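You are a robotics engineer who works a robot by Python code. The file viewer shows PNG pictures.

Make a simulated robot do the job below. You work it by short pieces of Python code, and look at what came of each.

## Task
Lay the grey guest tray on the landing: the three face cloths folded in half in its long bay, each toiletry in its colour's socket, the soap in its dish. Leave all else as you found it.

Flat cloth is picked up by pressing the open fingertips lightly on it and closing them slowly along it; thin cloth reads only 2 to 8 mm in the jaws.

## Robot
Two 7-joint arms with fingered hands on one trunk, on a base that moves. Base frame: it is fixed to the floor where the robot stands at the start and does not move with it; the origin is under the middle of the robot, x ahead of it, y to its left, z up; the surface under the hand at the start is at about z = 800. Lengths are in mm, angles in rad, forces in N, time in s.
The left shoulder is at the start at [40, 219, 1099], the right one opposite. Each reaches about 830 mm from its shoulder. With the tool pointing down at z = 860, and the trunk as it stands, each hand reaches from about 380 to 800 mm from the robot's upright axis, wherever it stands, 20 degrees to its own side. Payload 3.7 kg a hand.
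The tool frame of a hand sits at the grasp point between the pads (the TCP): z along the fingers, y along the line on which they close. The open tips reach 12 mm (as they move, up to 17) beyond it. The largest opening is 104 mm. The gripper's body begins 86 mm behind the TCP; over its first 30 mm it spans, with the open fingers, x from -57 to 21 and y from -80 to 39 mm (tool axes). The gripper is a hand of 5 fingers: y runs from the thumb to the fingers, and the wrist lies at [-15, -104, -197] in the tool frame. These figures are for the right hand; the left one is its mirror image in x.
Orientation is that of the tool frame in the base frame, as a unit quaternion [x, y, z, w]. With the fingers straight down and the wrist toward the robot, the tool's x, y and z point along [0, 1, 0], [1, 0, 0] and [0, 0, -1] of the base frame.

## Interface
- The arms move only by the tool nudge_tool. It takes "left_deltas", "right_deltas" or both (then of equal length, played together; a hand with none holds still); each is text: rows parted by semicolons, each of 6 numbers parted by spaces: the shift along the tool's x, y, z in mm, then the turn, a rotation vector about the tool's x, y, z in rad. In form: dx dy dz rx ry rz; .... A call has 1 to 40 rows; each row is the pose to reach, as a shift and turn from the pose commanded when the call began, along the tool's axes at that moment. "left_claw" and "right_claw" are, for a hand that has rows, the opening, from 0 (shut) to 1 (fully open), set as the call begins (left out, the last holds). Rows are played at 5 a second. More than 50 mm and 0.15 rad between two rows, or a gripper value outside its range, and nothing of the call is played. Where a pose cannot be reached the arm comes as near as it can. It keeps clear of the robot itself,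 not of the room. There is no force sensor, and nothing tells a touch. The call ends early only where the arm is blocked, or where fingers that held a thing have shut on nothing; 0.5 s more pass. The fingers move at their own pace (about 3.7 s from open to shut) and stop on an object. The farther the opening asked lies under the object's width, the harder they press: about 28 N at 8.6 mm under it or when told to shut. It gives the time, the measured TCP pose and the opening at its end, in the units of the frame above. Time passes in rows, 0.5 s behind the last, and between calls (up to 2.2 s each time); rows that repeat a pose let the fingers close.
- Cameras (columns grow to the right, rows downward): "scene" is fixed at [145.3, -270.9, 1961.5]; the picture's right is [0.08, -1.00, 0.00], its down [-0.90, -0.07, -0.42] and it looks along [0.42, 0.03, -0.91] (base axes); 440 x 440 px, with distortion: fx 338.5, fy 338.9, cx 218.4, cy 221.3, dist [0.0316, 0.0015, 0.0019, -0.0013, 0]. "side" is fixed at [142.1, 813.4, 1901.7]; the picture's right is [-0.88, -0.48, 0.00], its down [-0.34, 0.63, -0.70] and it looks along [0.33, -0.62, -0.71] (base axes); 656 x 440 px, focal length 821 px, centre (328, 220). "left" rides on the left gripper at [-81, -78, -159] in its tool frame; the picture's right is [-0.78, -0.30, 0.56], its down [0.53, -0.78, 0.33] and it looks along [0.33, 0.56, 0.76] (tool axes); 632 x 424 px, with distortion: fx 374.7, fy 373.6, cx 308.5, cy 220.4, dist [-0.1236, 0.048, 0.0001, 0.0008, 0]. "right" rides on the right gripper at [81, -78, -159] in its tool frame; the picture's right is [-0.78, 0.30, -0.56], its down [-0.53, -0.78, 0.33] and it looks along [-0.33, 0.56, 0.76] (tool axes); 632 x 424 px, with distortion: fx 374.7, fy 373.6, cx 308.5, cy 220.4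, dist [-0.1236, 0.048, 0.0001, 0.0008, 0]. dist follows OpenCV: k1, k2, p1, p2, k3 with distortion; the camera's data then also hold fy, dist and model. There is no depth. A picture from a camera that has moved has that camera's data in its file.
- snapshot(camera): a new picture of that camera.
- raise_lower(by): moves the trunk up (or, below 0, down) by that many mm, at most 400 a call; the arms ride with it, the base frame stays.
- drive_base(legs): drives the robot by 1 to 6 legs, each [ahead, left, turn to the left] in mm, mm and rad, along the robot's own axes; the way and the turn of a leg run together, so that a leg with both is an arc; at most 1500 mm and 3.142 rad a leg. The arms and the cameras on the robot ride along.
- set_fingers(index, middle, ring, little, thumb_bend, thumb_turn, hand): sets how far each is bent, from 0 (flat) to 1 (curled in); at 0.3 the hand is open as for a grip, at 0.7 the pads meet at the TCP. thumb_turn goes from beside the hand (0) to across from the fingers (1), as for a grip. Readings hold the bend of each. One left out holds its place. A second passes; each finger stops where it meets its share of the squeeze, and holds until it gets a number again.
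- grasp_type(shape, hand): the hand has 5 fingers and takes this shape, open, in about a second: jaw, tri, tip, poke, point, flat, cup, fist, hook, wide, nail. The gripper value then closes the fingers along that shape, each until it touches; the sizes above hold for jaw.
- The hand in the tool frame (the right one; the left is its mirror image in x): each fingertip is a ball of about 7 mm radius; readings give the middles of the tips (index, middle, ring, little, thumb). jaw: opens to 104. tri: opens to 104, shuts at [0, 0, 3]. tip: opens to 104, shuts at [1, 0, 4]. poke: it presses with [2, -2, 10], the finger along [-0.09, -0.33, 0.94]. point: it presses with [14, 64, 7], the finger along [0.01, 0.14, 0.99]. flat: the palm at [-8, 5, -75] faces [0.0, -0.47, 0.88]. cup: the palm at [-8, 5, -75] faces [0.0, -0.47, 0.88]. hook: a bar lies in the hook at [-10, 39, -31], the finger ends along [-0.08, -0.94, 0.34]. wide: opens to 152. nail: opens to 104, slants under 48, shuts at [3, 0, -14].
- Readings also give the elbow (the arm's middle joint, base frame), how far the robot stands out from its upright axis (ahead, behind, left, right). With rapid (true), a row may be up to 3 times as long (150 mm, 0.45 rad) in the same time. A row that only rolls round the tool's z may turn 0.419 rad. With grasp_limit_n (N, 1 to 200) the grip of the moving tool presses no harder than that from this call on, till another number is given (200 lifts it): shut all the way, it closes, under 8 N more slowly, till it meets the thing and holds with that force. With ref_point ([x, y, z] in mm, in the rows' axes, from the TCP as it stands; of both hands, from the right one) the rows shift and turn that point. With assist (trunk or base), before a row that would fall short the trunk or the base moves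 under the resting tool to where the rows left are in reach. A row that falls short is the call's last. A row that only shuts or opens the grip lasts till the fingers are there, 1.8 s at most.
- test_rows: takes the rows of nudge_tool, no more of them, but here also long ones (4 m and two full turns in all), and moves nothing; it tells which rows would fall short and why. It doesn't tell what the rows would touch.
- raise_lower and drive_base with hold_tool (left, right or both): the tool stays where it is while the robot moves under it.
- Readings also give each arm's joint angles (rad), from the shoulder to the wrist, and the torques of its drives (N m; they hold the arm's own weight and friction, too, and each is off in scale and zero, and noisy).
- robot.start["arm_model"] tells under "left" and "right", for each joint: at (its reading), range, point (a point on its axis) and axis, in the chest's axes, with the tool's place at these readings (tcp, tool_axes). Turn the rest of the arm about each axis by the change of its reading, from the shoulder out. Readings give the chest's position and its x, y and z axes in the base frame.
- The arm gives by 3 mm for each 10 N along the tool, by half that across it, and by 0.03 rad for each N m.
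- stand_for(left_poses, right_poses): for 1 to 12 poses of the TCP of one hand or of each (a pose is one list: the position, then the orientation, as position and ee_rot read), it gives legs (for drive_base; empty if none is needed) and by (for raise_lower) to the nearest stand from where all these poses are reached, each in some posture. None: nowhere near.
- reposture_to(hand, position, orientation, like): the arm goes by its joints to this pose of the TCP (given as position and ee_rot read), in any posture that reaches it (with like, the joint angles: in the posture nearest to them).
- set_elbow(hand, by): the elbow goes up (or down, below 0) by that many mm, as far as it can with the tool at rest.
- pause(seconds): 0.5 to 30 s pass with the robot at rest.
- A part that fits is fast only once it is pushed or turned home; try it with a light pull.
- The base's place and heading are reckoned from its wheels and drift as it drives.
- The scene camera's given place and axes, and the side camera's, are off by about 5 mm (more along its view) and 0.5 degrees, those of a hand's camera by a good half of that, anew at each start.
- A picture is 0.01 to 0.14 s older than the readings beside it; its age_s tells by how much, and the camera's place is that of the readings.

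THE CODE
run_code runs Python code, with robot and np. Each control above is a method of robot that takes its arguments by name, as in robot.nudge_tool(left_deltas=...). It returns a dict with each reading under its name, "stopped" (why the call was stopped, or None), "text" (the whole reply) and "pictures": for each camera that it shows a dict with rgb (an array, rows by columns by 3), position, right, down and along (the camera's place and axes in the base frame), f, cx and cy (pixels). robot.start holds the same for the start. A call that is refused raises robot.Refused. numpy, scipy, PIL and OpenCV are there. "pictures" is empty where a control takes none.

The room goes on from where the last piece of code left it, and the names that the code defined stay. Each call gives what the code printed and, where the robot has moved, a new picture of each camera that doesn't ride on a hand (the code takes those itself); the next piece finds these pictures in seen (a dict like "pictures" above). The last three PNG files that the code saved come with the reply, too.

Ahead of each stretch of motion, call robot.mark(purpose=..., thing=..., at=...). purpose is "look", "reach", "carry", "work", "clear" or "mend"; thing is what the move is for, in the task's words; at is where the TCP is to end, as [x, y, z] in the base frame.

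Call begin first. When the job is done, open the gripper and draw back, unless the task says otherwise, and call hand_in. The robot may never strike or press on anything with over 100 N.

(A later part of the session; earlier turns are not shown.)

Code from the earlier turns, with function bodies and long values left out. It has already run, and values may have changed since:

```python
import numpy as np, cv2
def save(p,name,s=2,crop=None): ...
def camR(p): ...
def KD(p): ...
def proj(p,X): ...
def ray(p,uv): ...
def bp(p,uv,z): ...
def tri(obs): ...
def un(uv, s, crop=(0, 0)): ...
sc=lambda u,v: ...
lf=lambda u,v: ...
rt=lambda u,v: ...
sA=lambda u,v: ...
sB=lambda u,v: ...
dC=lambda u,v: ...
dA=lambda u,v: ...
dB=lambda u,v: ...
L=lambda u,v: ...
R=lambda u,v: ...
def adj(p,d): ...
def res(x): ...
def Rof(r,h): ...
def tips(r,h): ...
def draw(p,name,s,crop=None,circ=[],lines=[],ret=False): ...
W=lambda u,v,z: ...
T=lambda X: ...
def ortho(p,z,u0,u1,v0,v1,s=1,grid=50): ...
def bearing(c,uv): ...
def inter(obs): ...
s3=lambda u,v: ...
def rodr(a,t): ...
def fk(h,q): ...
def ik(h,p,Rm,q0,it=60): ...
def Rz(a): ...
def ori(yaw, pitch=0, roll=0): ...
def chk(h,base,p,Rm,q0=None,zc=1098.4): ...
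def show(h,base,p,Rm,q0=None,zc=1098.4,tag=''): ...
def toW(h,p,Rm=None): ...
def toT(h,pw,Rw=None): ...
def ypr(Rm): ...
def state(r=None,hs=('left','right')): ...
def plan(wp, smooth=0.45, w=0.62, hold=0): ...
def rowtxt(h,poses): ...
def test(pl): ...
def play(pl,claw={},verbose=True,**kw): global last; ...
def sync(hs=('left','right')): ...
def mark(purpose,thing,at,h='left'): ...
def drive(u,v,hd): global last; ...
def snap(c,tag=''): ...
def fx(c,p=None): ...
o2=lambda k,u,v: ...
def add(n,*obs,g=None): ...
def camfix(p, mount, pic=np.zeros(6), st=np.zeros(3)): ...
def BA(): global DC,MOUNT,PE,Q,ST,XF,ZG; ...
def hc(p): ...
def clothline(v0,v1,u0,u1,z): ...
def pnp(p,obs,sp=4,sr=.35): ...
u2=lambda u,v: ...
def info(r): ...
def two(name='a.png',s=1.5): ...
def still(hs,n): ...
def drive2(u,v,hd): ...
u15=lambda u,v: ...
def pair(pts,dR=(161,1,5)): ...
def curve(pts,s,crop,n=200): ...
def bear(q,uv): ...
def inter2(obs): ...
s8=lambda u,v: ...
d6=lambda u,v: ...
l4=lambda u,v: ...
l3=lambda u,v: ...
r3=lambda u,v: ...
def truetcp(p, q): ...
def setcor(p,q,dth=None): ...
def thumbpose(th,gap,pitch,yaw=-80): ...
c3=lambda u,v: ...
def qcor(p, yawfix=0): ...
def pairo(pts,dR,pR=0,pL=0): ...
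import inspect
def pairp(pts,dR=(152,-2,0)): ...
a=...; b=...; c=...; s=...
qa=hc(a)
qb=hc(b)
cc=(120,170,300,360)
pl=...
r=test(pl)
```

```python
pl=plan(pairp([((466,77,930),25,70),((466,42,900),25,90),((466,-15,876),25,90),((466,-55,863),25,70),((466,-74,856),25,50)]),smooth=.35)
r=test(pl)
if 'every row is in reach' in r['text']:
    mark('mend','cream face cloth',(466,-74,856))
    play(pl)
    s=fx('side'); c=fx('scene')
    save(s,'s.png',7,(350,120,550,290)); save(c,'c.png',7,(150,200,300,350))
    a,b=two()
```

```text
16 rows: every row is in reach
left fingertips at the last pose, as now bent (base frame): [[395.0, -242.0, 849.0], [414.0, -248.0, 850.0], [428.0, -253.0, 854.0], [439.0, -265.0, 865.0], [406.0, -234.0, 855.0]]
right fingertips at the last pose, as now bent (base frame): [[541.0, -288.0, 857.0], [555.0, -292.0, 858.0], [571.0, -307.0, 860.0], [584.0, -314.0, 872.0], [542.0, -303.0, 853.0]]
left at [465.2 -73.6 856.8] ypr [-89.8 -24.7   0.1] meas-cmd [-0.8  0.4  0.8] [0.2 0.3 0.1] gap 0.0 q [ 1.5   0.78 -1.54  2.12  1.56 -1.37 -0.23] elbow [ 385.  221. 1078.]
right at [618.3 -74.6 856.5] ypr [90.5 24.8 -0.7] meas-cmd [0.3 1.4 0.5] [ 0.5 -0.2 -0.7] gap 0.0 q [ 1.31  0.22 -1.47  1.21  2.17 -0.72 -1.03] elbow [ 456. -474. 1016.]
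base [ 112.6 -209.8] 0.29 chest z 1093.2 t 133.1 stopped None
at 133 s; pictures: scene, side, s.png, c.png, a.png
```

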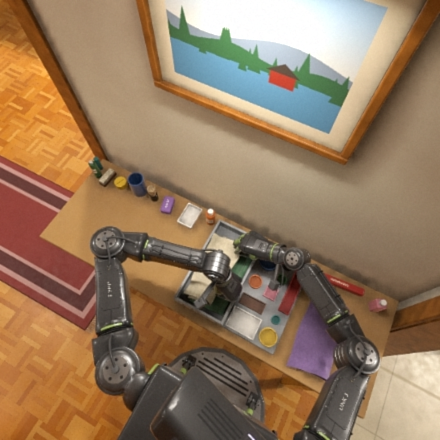

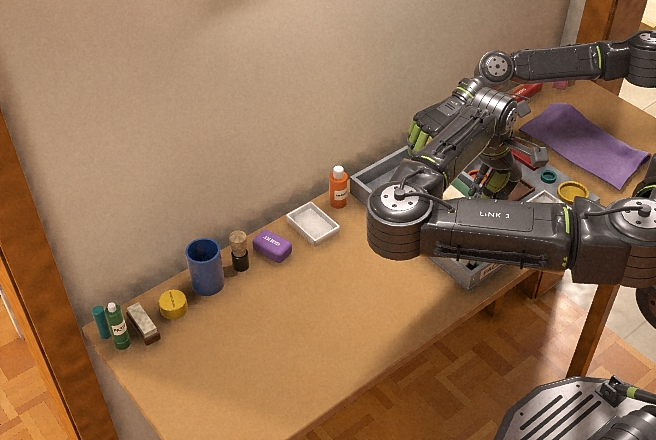

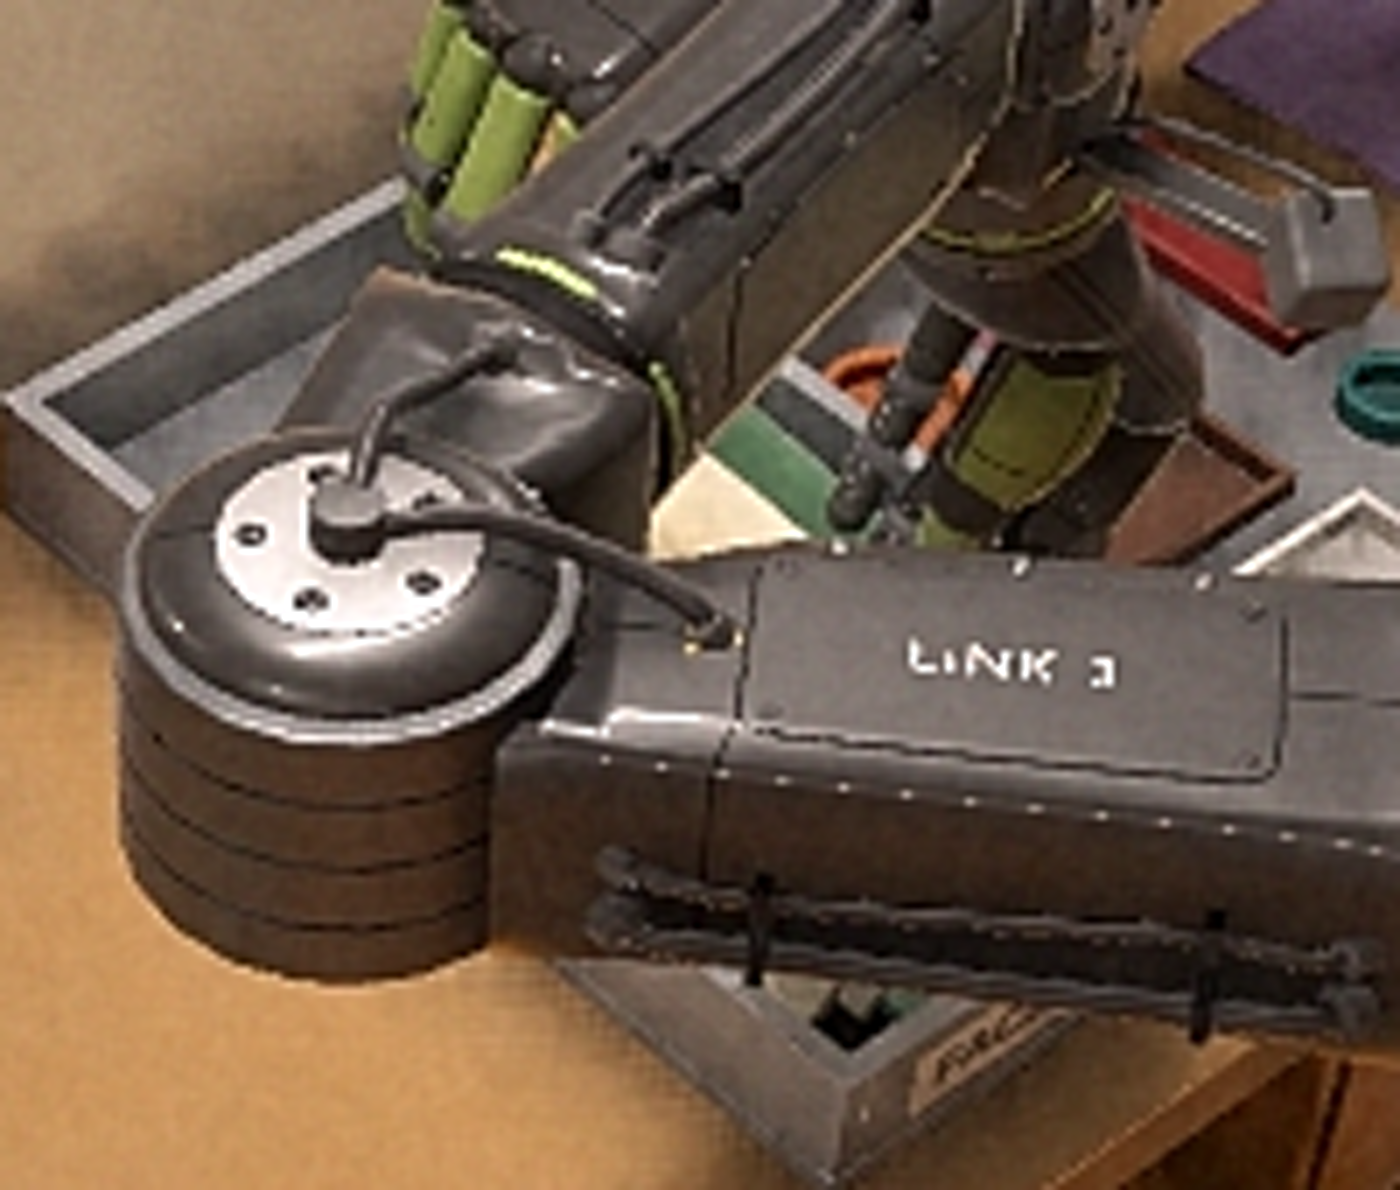

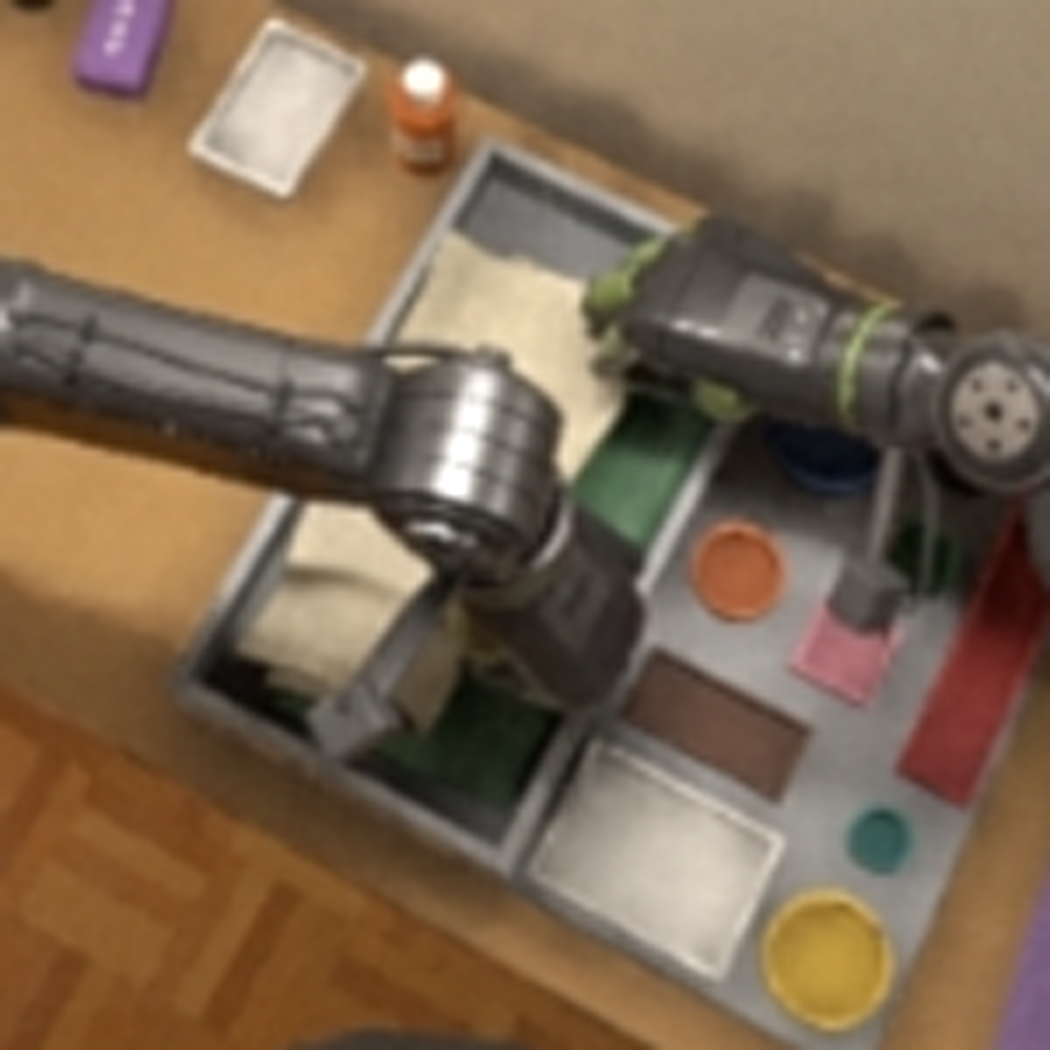

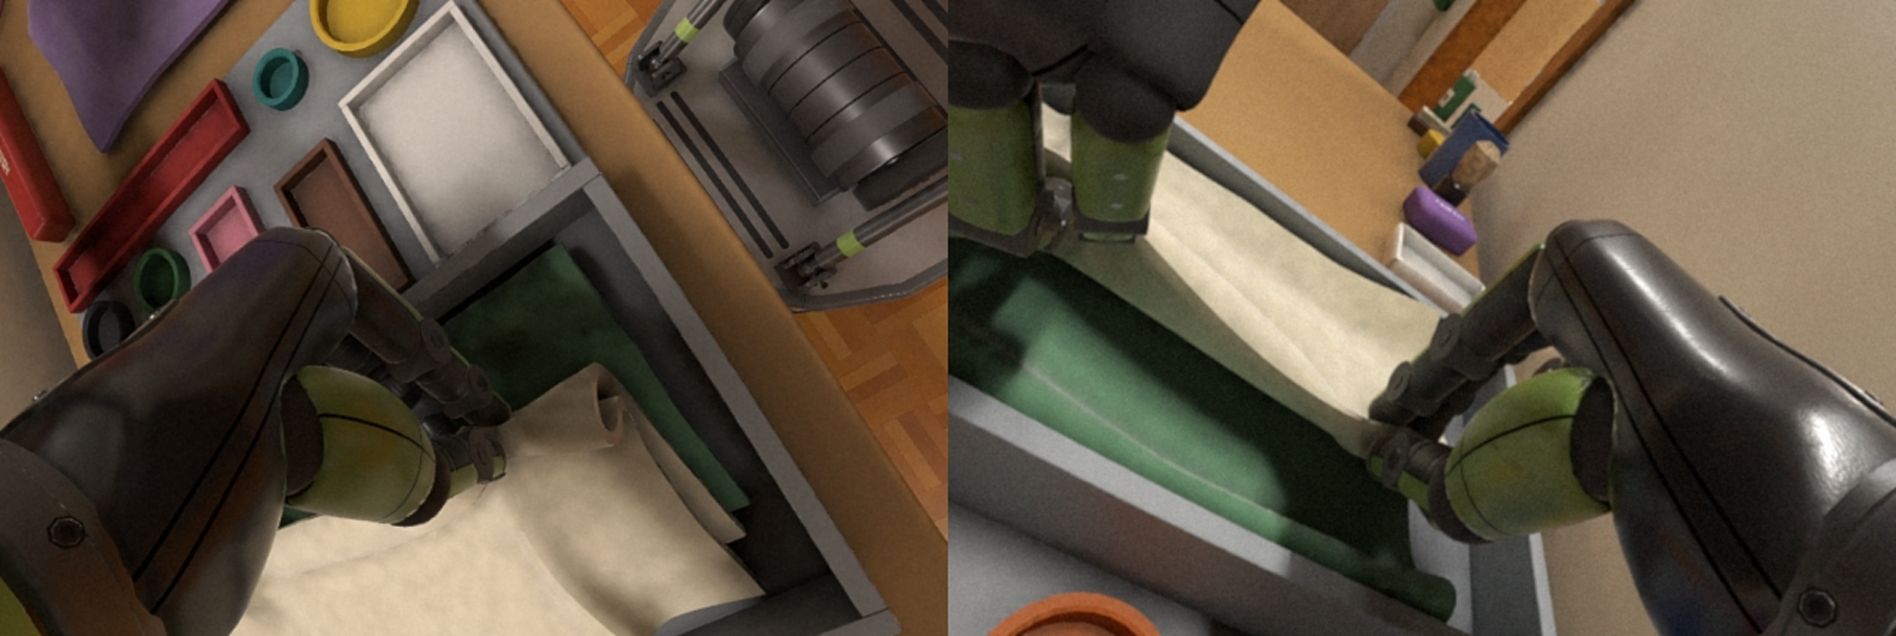

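```python
qa=hc(a);qb=hc(b);cc=(150,200,300,350)
print('top near',T(tri([(qa,un((765,593),1.5)),(c,un((238,642),7,cc))])[0]).round())
print('bot near',T(tri([(qa,un((745,540),1.5)),(c,un((268,685),7,cc))])[0]).round())
print('loop',T(tri([(qa,un((598,363),1.5)),(c,un((425,730),7,cc))])[0]).round())
for z in (815,825,835): print(z,T(bp(c,un((455,232),7,cc),z)).round(),T(bp(c,un((400,335),7,cc),z)).round(),T(bp(c,un((305,505),7,cc),z)).round(),T(bp(qb,u15(1300,235),z)).round(),T(bp(qb,u15(1445,315),z)).round())
save(a,'a1.png',4,(250,180,560,424))
```

```text
top near [412.  26. 829.]
bot near [403.   2. 842.]
loop [420. -71. 825.]
815 [654.  39. 815.] [591.  36. 815.] [491.  35. 815.] [563.  90. 815.] [674. 119. 815.]
825 [650.  37. 825.] [588.  34. 825.] [489.  33. 825.] [562.  72. 825.] [665.  99. 825.]
835 [647.  35. 835.] [585.  32. 835.] [486.  31. 835.] [560.  53. 835.] [657.  78. 835.]
at 133 s; pictures: a1.png
```

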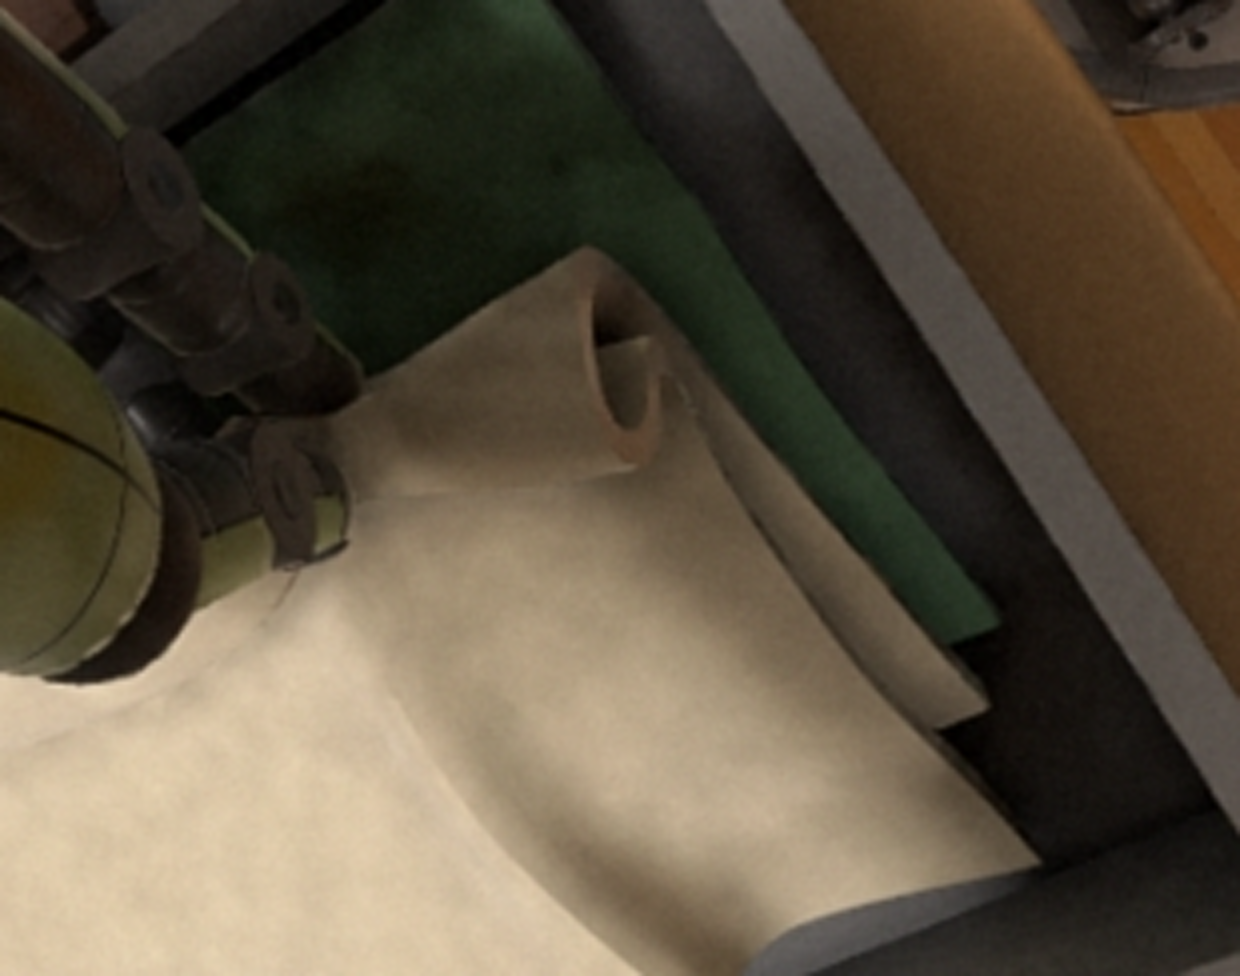

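```python
pl=plan(pairp([((465,-98,861),30,45)],(156,-2,0)),smooth=.3)
mark('mend','cream face cloth',(465,-98,861))
play(pl)
s=fx('side'); c=fx('scene')
save(c,'c.png',7,(150,200,300,350))
a,b=two()
```

```text
left at [464.2 -97.5 862.2] ypr [-89.8 -29.5   0.3] meas-cmd [-0.8  0.5  1.2] [0.2 0.5 0.3] gap 0.0 q [ 1.53  0.64 -1.56  2.08  1.55 -1.44 -0.13] elbow [ 413.  186. 1085.]
right at [620.9 -99.3 861.4] ypr [90.8 29.8 -0.3] meas-cmd [-0.1  0.7  0.4] [ 0.8 -0.2 -0.3] gap 0.0 q [ 1.25  0.29 -1.4   1.23  2.25 -0.75 -1.15] elbow [ 446. -498. 1000.]
base [ 112.6 -209.8] 0.29 chest z 1093.5 t 134.8 stopped None
at 135 s; pictures: scene, side, c.png, a.png
```

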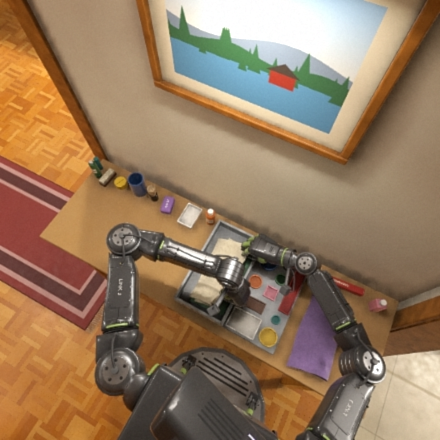

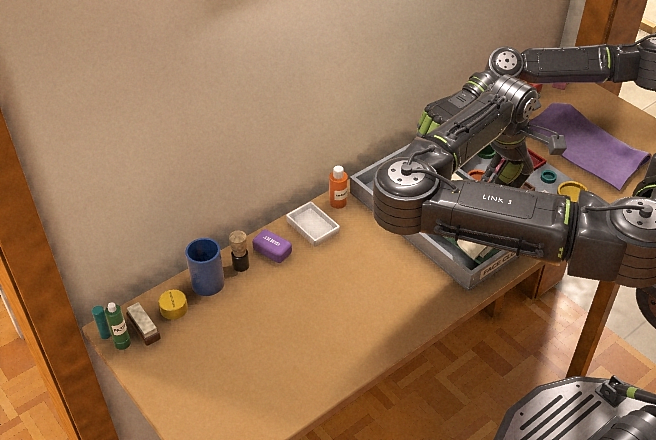

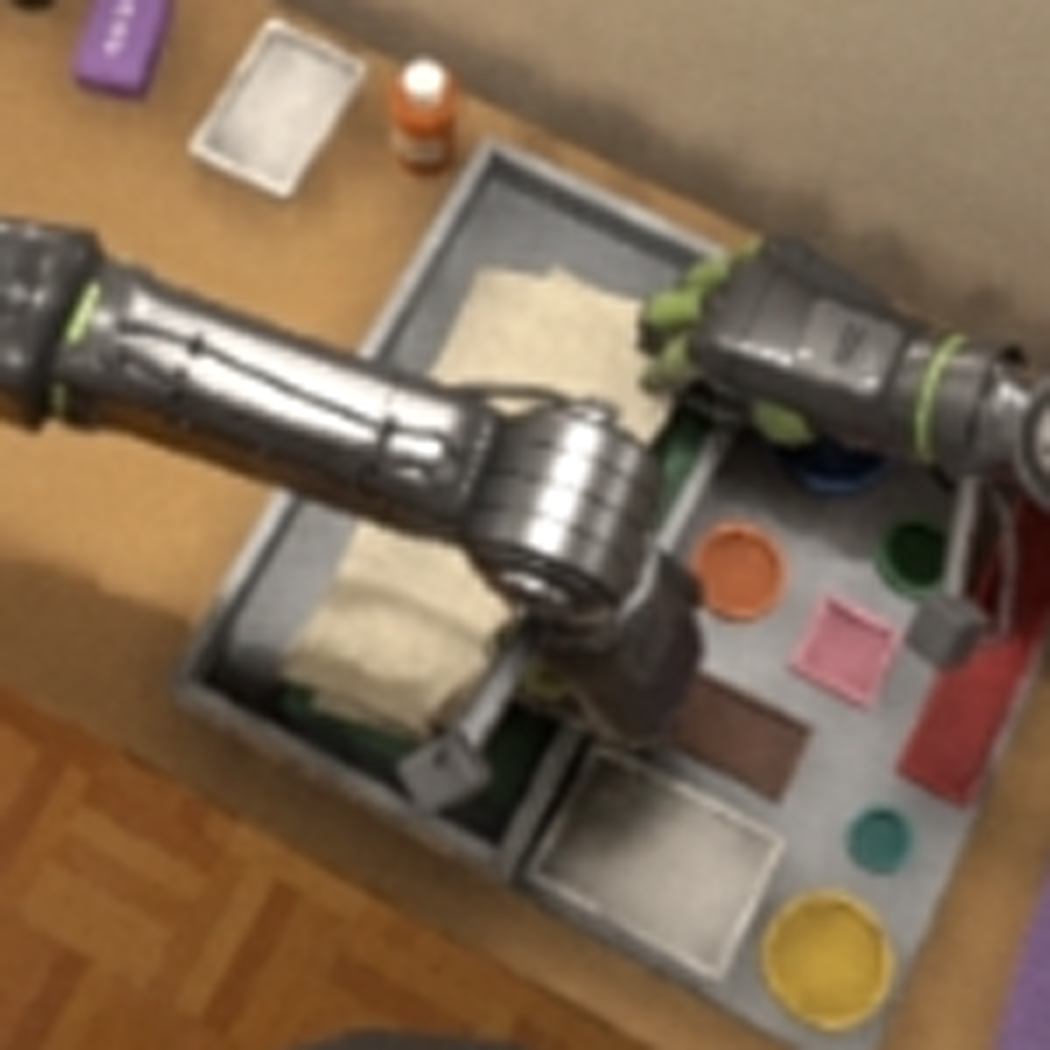

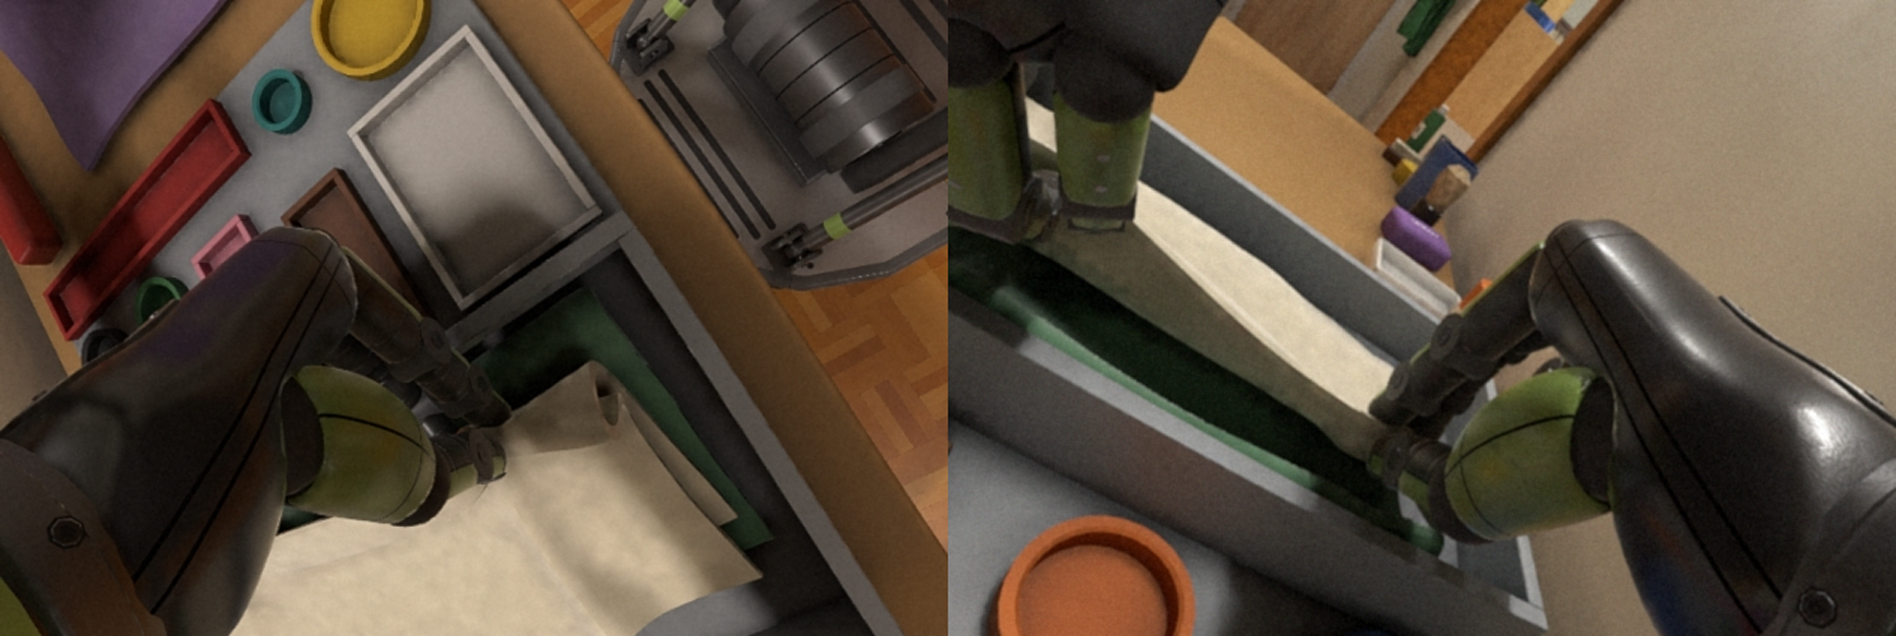

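```python
mark('clear','cream face cloth',(465,-200,935))
pl=still(['left','right'],5)
p2=plan(pairp([((465,-122,882),30,70),((465,-200,935),10,170)],(156,-2,0)),smooth=.3)
pl={h:pl[h]+p2[h] for h in pl}
play(pl,{'left':.26,'right':.26})
s=fx('side'); c=fx('scene')
save(s,'s.png',7,(350,120,550,290));save(c,'c.png',7,(150,200,300,350))
a,b=two()
```

```text
left at [ 464.1 -198.8  936.4] ypr [-90.   -9.7   0.2] meas-cmd [-0.9  1.2  1.4] [-0.   0.3  0.2] gap 27.4 q [ 1.54  0.54 -1.35  2.02  1.67 -1.29 -0.08] elbow [ 429.  159. 1091.]
right at [ 620.9 -200.9  936.2] ypr [90.4  9.7 -0.3] meas-cmd [-0.1  1.1  1.2] [ 0.4 -0.3 -0.3] gap 27.6 q [ 1.6   0.45 -1.54  1.37  2.15 -1.   -0.83] elbow [ 446. -547. 1104.]
base [ 112.6 -209.8] 0.29 chest z 1093.2 t 139.1 stopped None
at 139 s; pictures: scene, side, s.png, c.png, a.png
```

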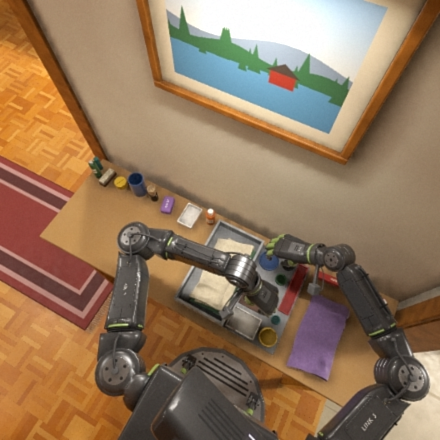

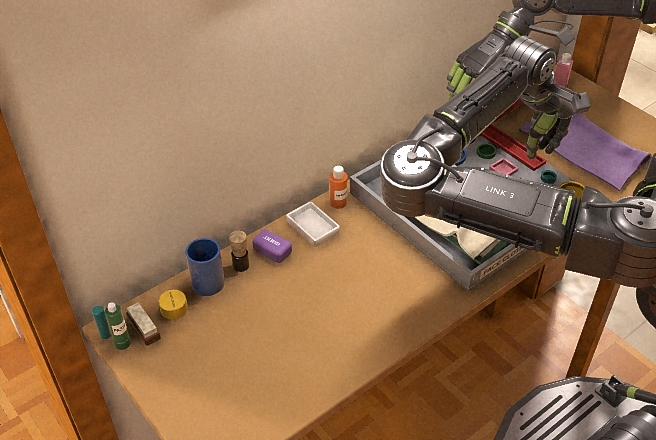

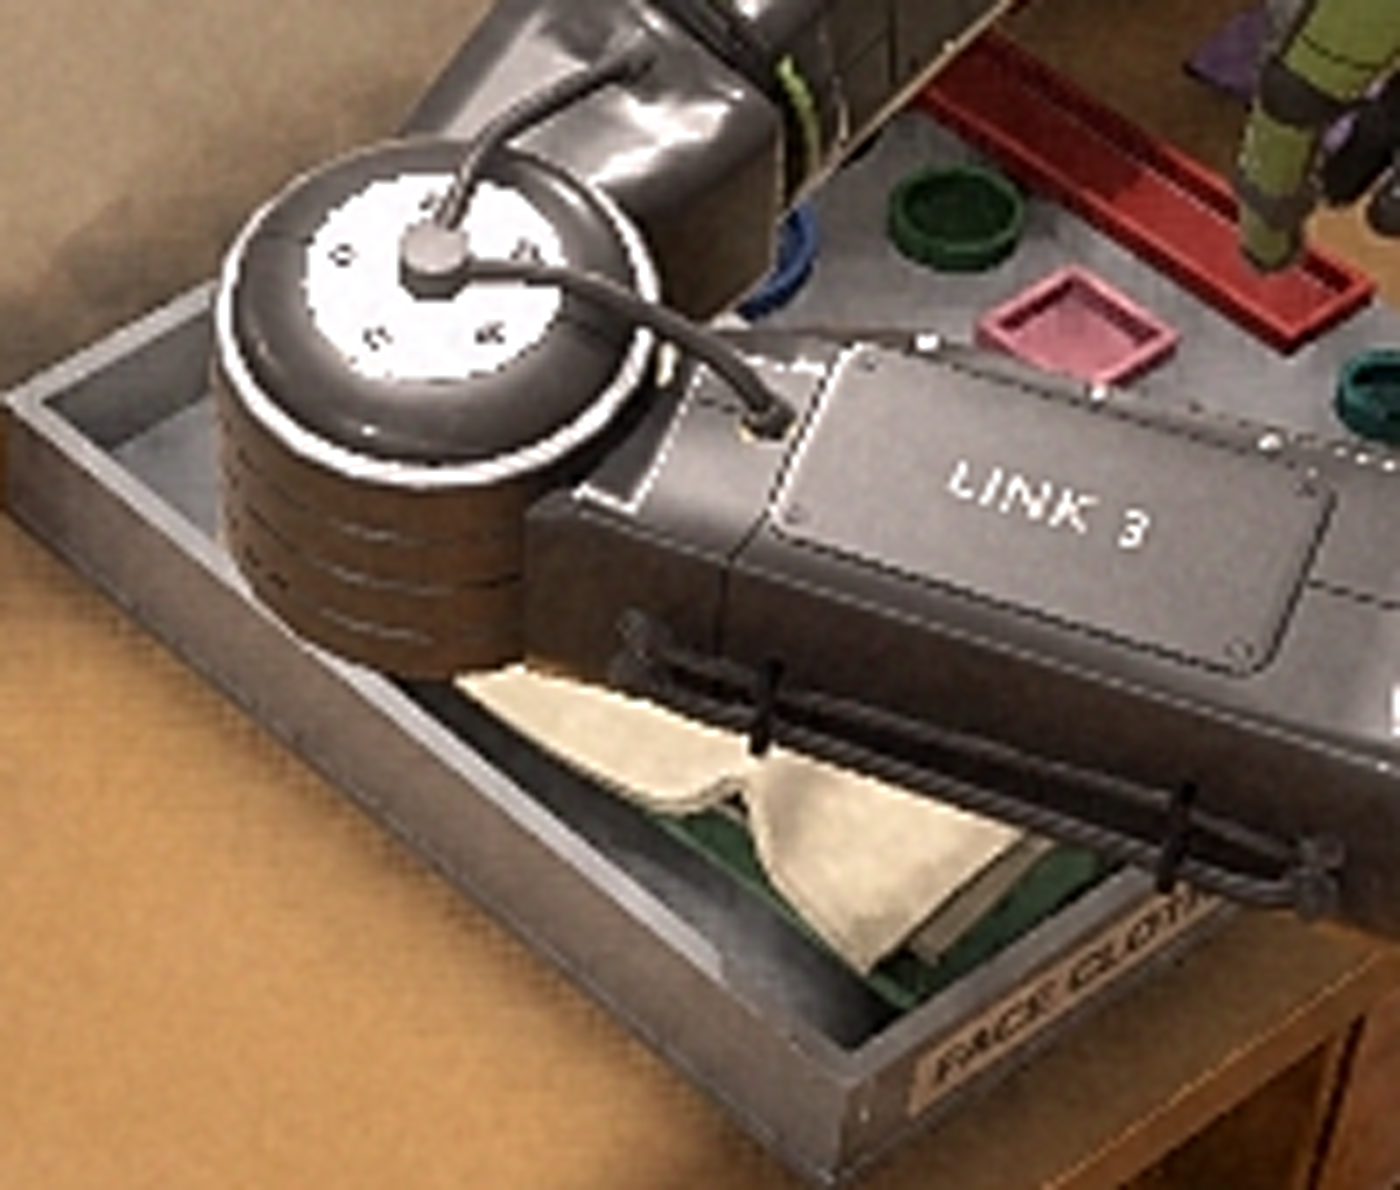

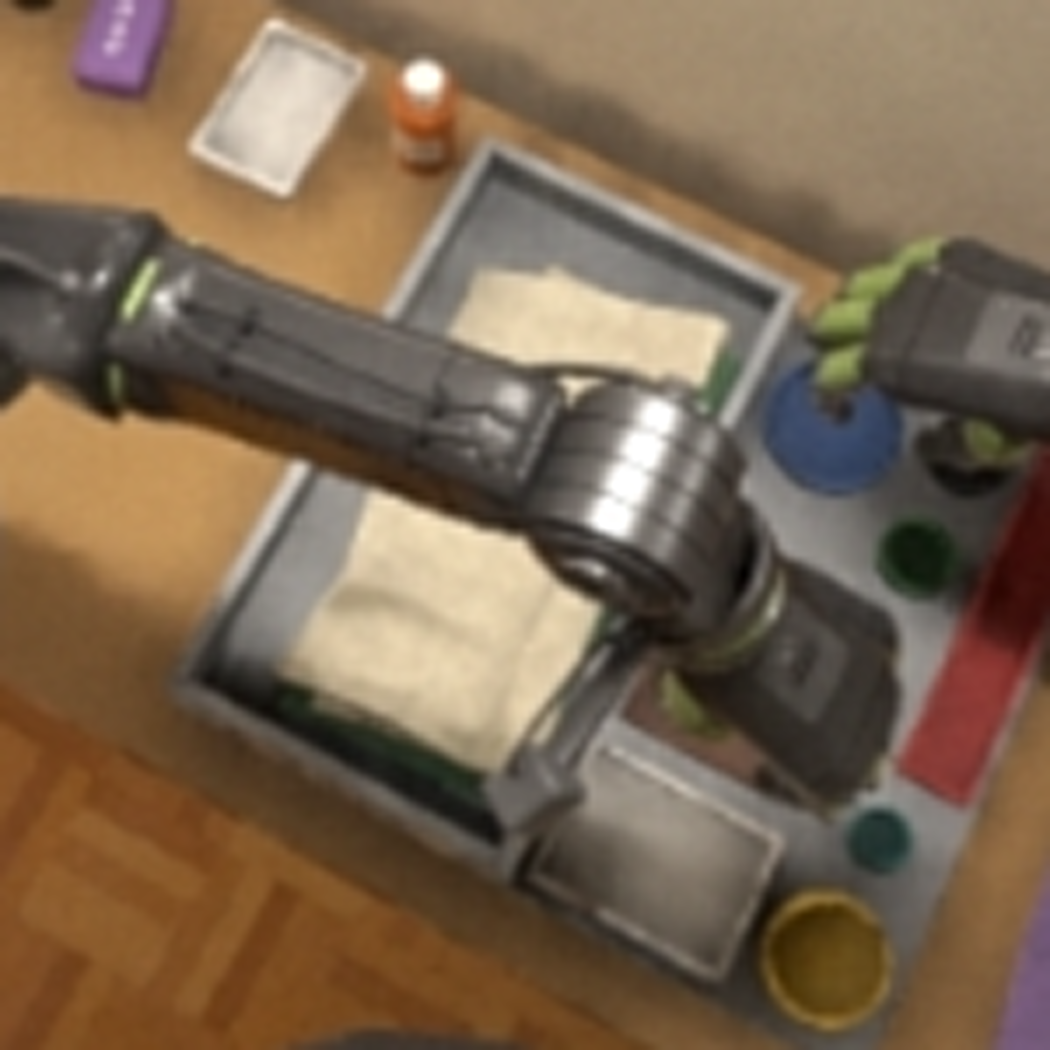

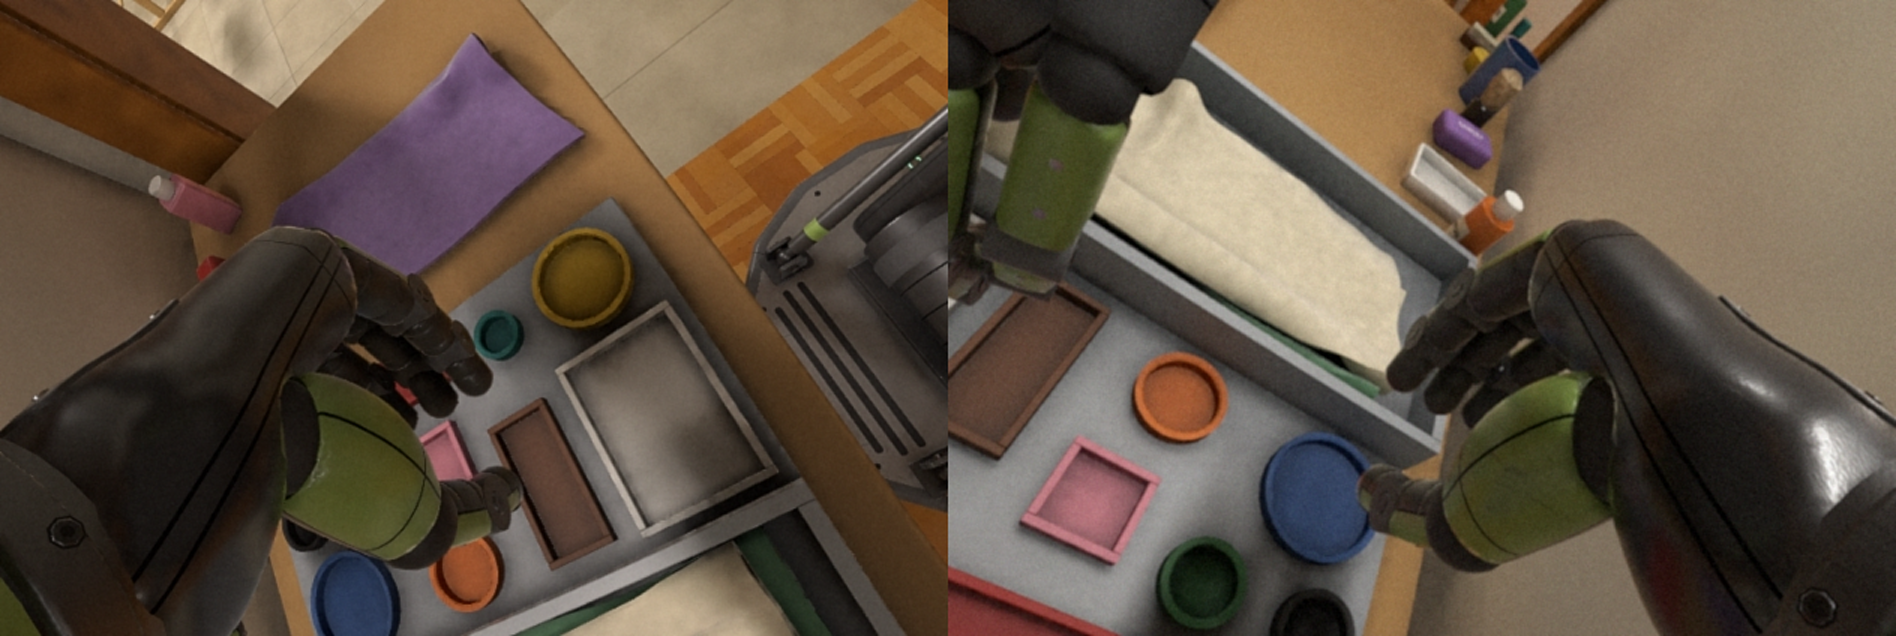

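```python
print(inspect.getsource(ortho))
qa=hc(a);qb=hc(b)
im=ortho(c,818,360,720,-150,60,4,50); print(type(im))
save(b,'b1.png',4,(20,10,360,320))
```

```text
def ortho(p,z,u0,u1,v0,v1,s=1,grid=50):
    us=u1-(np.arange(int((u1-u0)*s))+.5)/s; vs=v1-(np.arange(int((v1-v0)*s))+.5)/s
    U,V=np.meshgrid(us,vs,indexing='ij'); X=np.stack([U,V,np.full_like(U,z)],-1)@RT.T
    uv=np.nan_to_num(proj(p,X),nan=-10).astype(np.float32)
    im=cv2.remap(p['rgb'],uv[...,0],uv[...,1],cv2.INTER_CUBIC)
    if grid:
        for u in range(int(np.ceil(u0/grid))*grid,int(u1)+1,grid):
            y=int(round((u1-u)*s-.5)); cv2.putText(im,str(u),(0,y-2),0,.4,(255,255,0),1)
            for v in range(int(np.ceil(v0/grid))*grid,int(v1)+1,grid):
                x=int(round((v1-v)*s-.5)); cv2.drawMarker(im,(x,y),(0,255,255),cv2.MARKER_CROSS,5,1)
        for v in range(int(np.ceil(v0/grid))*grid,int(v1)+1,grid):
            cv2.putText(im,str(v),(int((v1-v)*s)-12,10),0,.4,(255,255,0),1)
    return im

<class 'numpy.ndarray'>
at 139 s; pictures: b1.png
```

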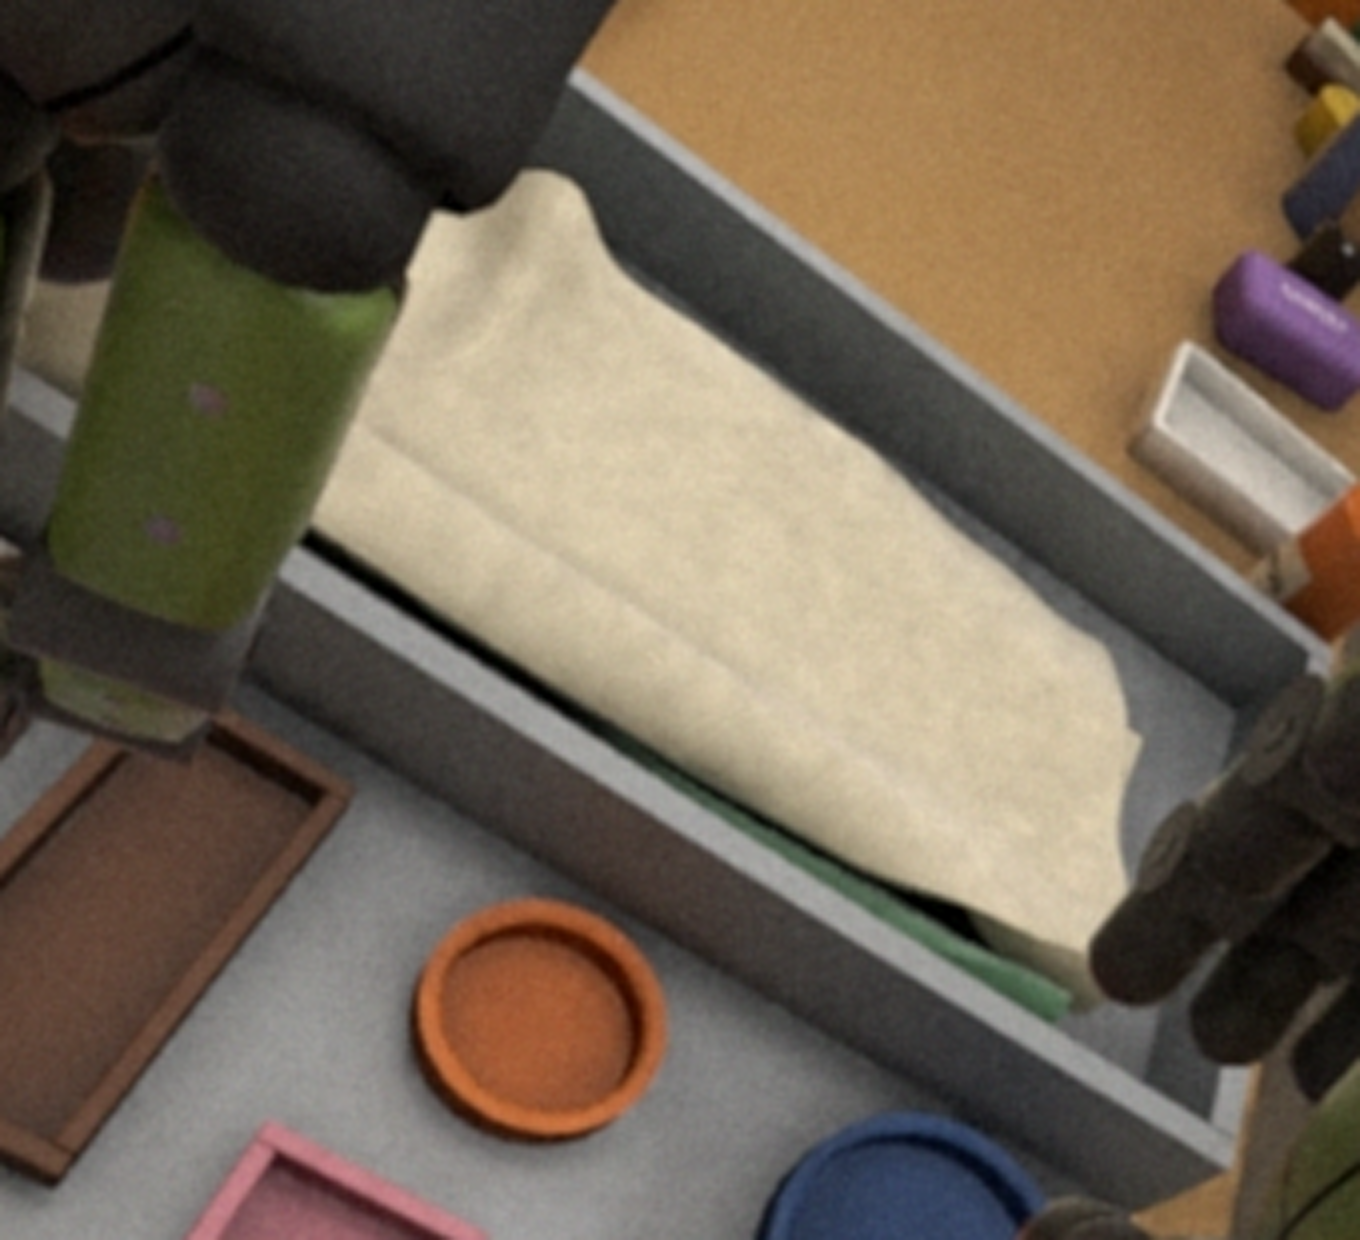

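```python
cs=(350,120,550,290);cc=(150,200,300,350);cb=(20,10,360,320)
print('near top',T(bp(s,un((868,975),7,cs),814)).round(),'near bot',T(bp(s,un((932,958),7,cs),816)).round(), 'green', T(bp(s,un((915,1010),7,cs),812)).round())
print('far top',T(bp(c,un((475,272),7,cc),812)).round(),T(bp(qb,un((1105,645),4,cb),812)).round(),'far bot',T(bp(c,un((553,266),7,cc),813)).round(),T(bp(qb,un((1143,738),4,cb),813)).round())
print('ripple',T(tri([(s,un((742,775),7,cs)),(qb,un((545,170),4,cb))])[0]).round())
im1=ortho(c,818,360,720,-150,60,3,50); im2=ortho(qb,818,360,720,-150,60,3,50)
save(np.hstack([im1,im2]),'o.png',1)
im1=ortho(c,803,340,700,-530,-310,3,50); im2=ortho(qa,803,340,700,-530,-310,3,50); im3=ortho(s,803,340,700,-530,-310,3,50)
save(np.hstack([im1,im2,im3]),'o2.png',1)
```

```text
near top [418.  -8. 814.] near bot [411. -23. 816.] green [403. -10. 812.]
far top [640.  20. 812.] [641.  35. 812.] far bot [662. -15. 813.] [662.  11. 813.]
ripple [461.  -1. 856.]
at 139 s; pictures: o.png, o2.png
```

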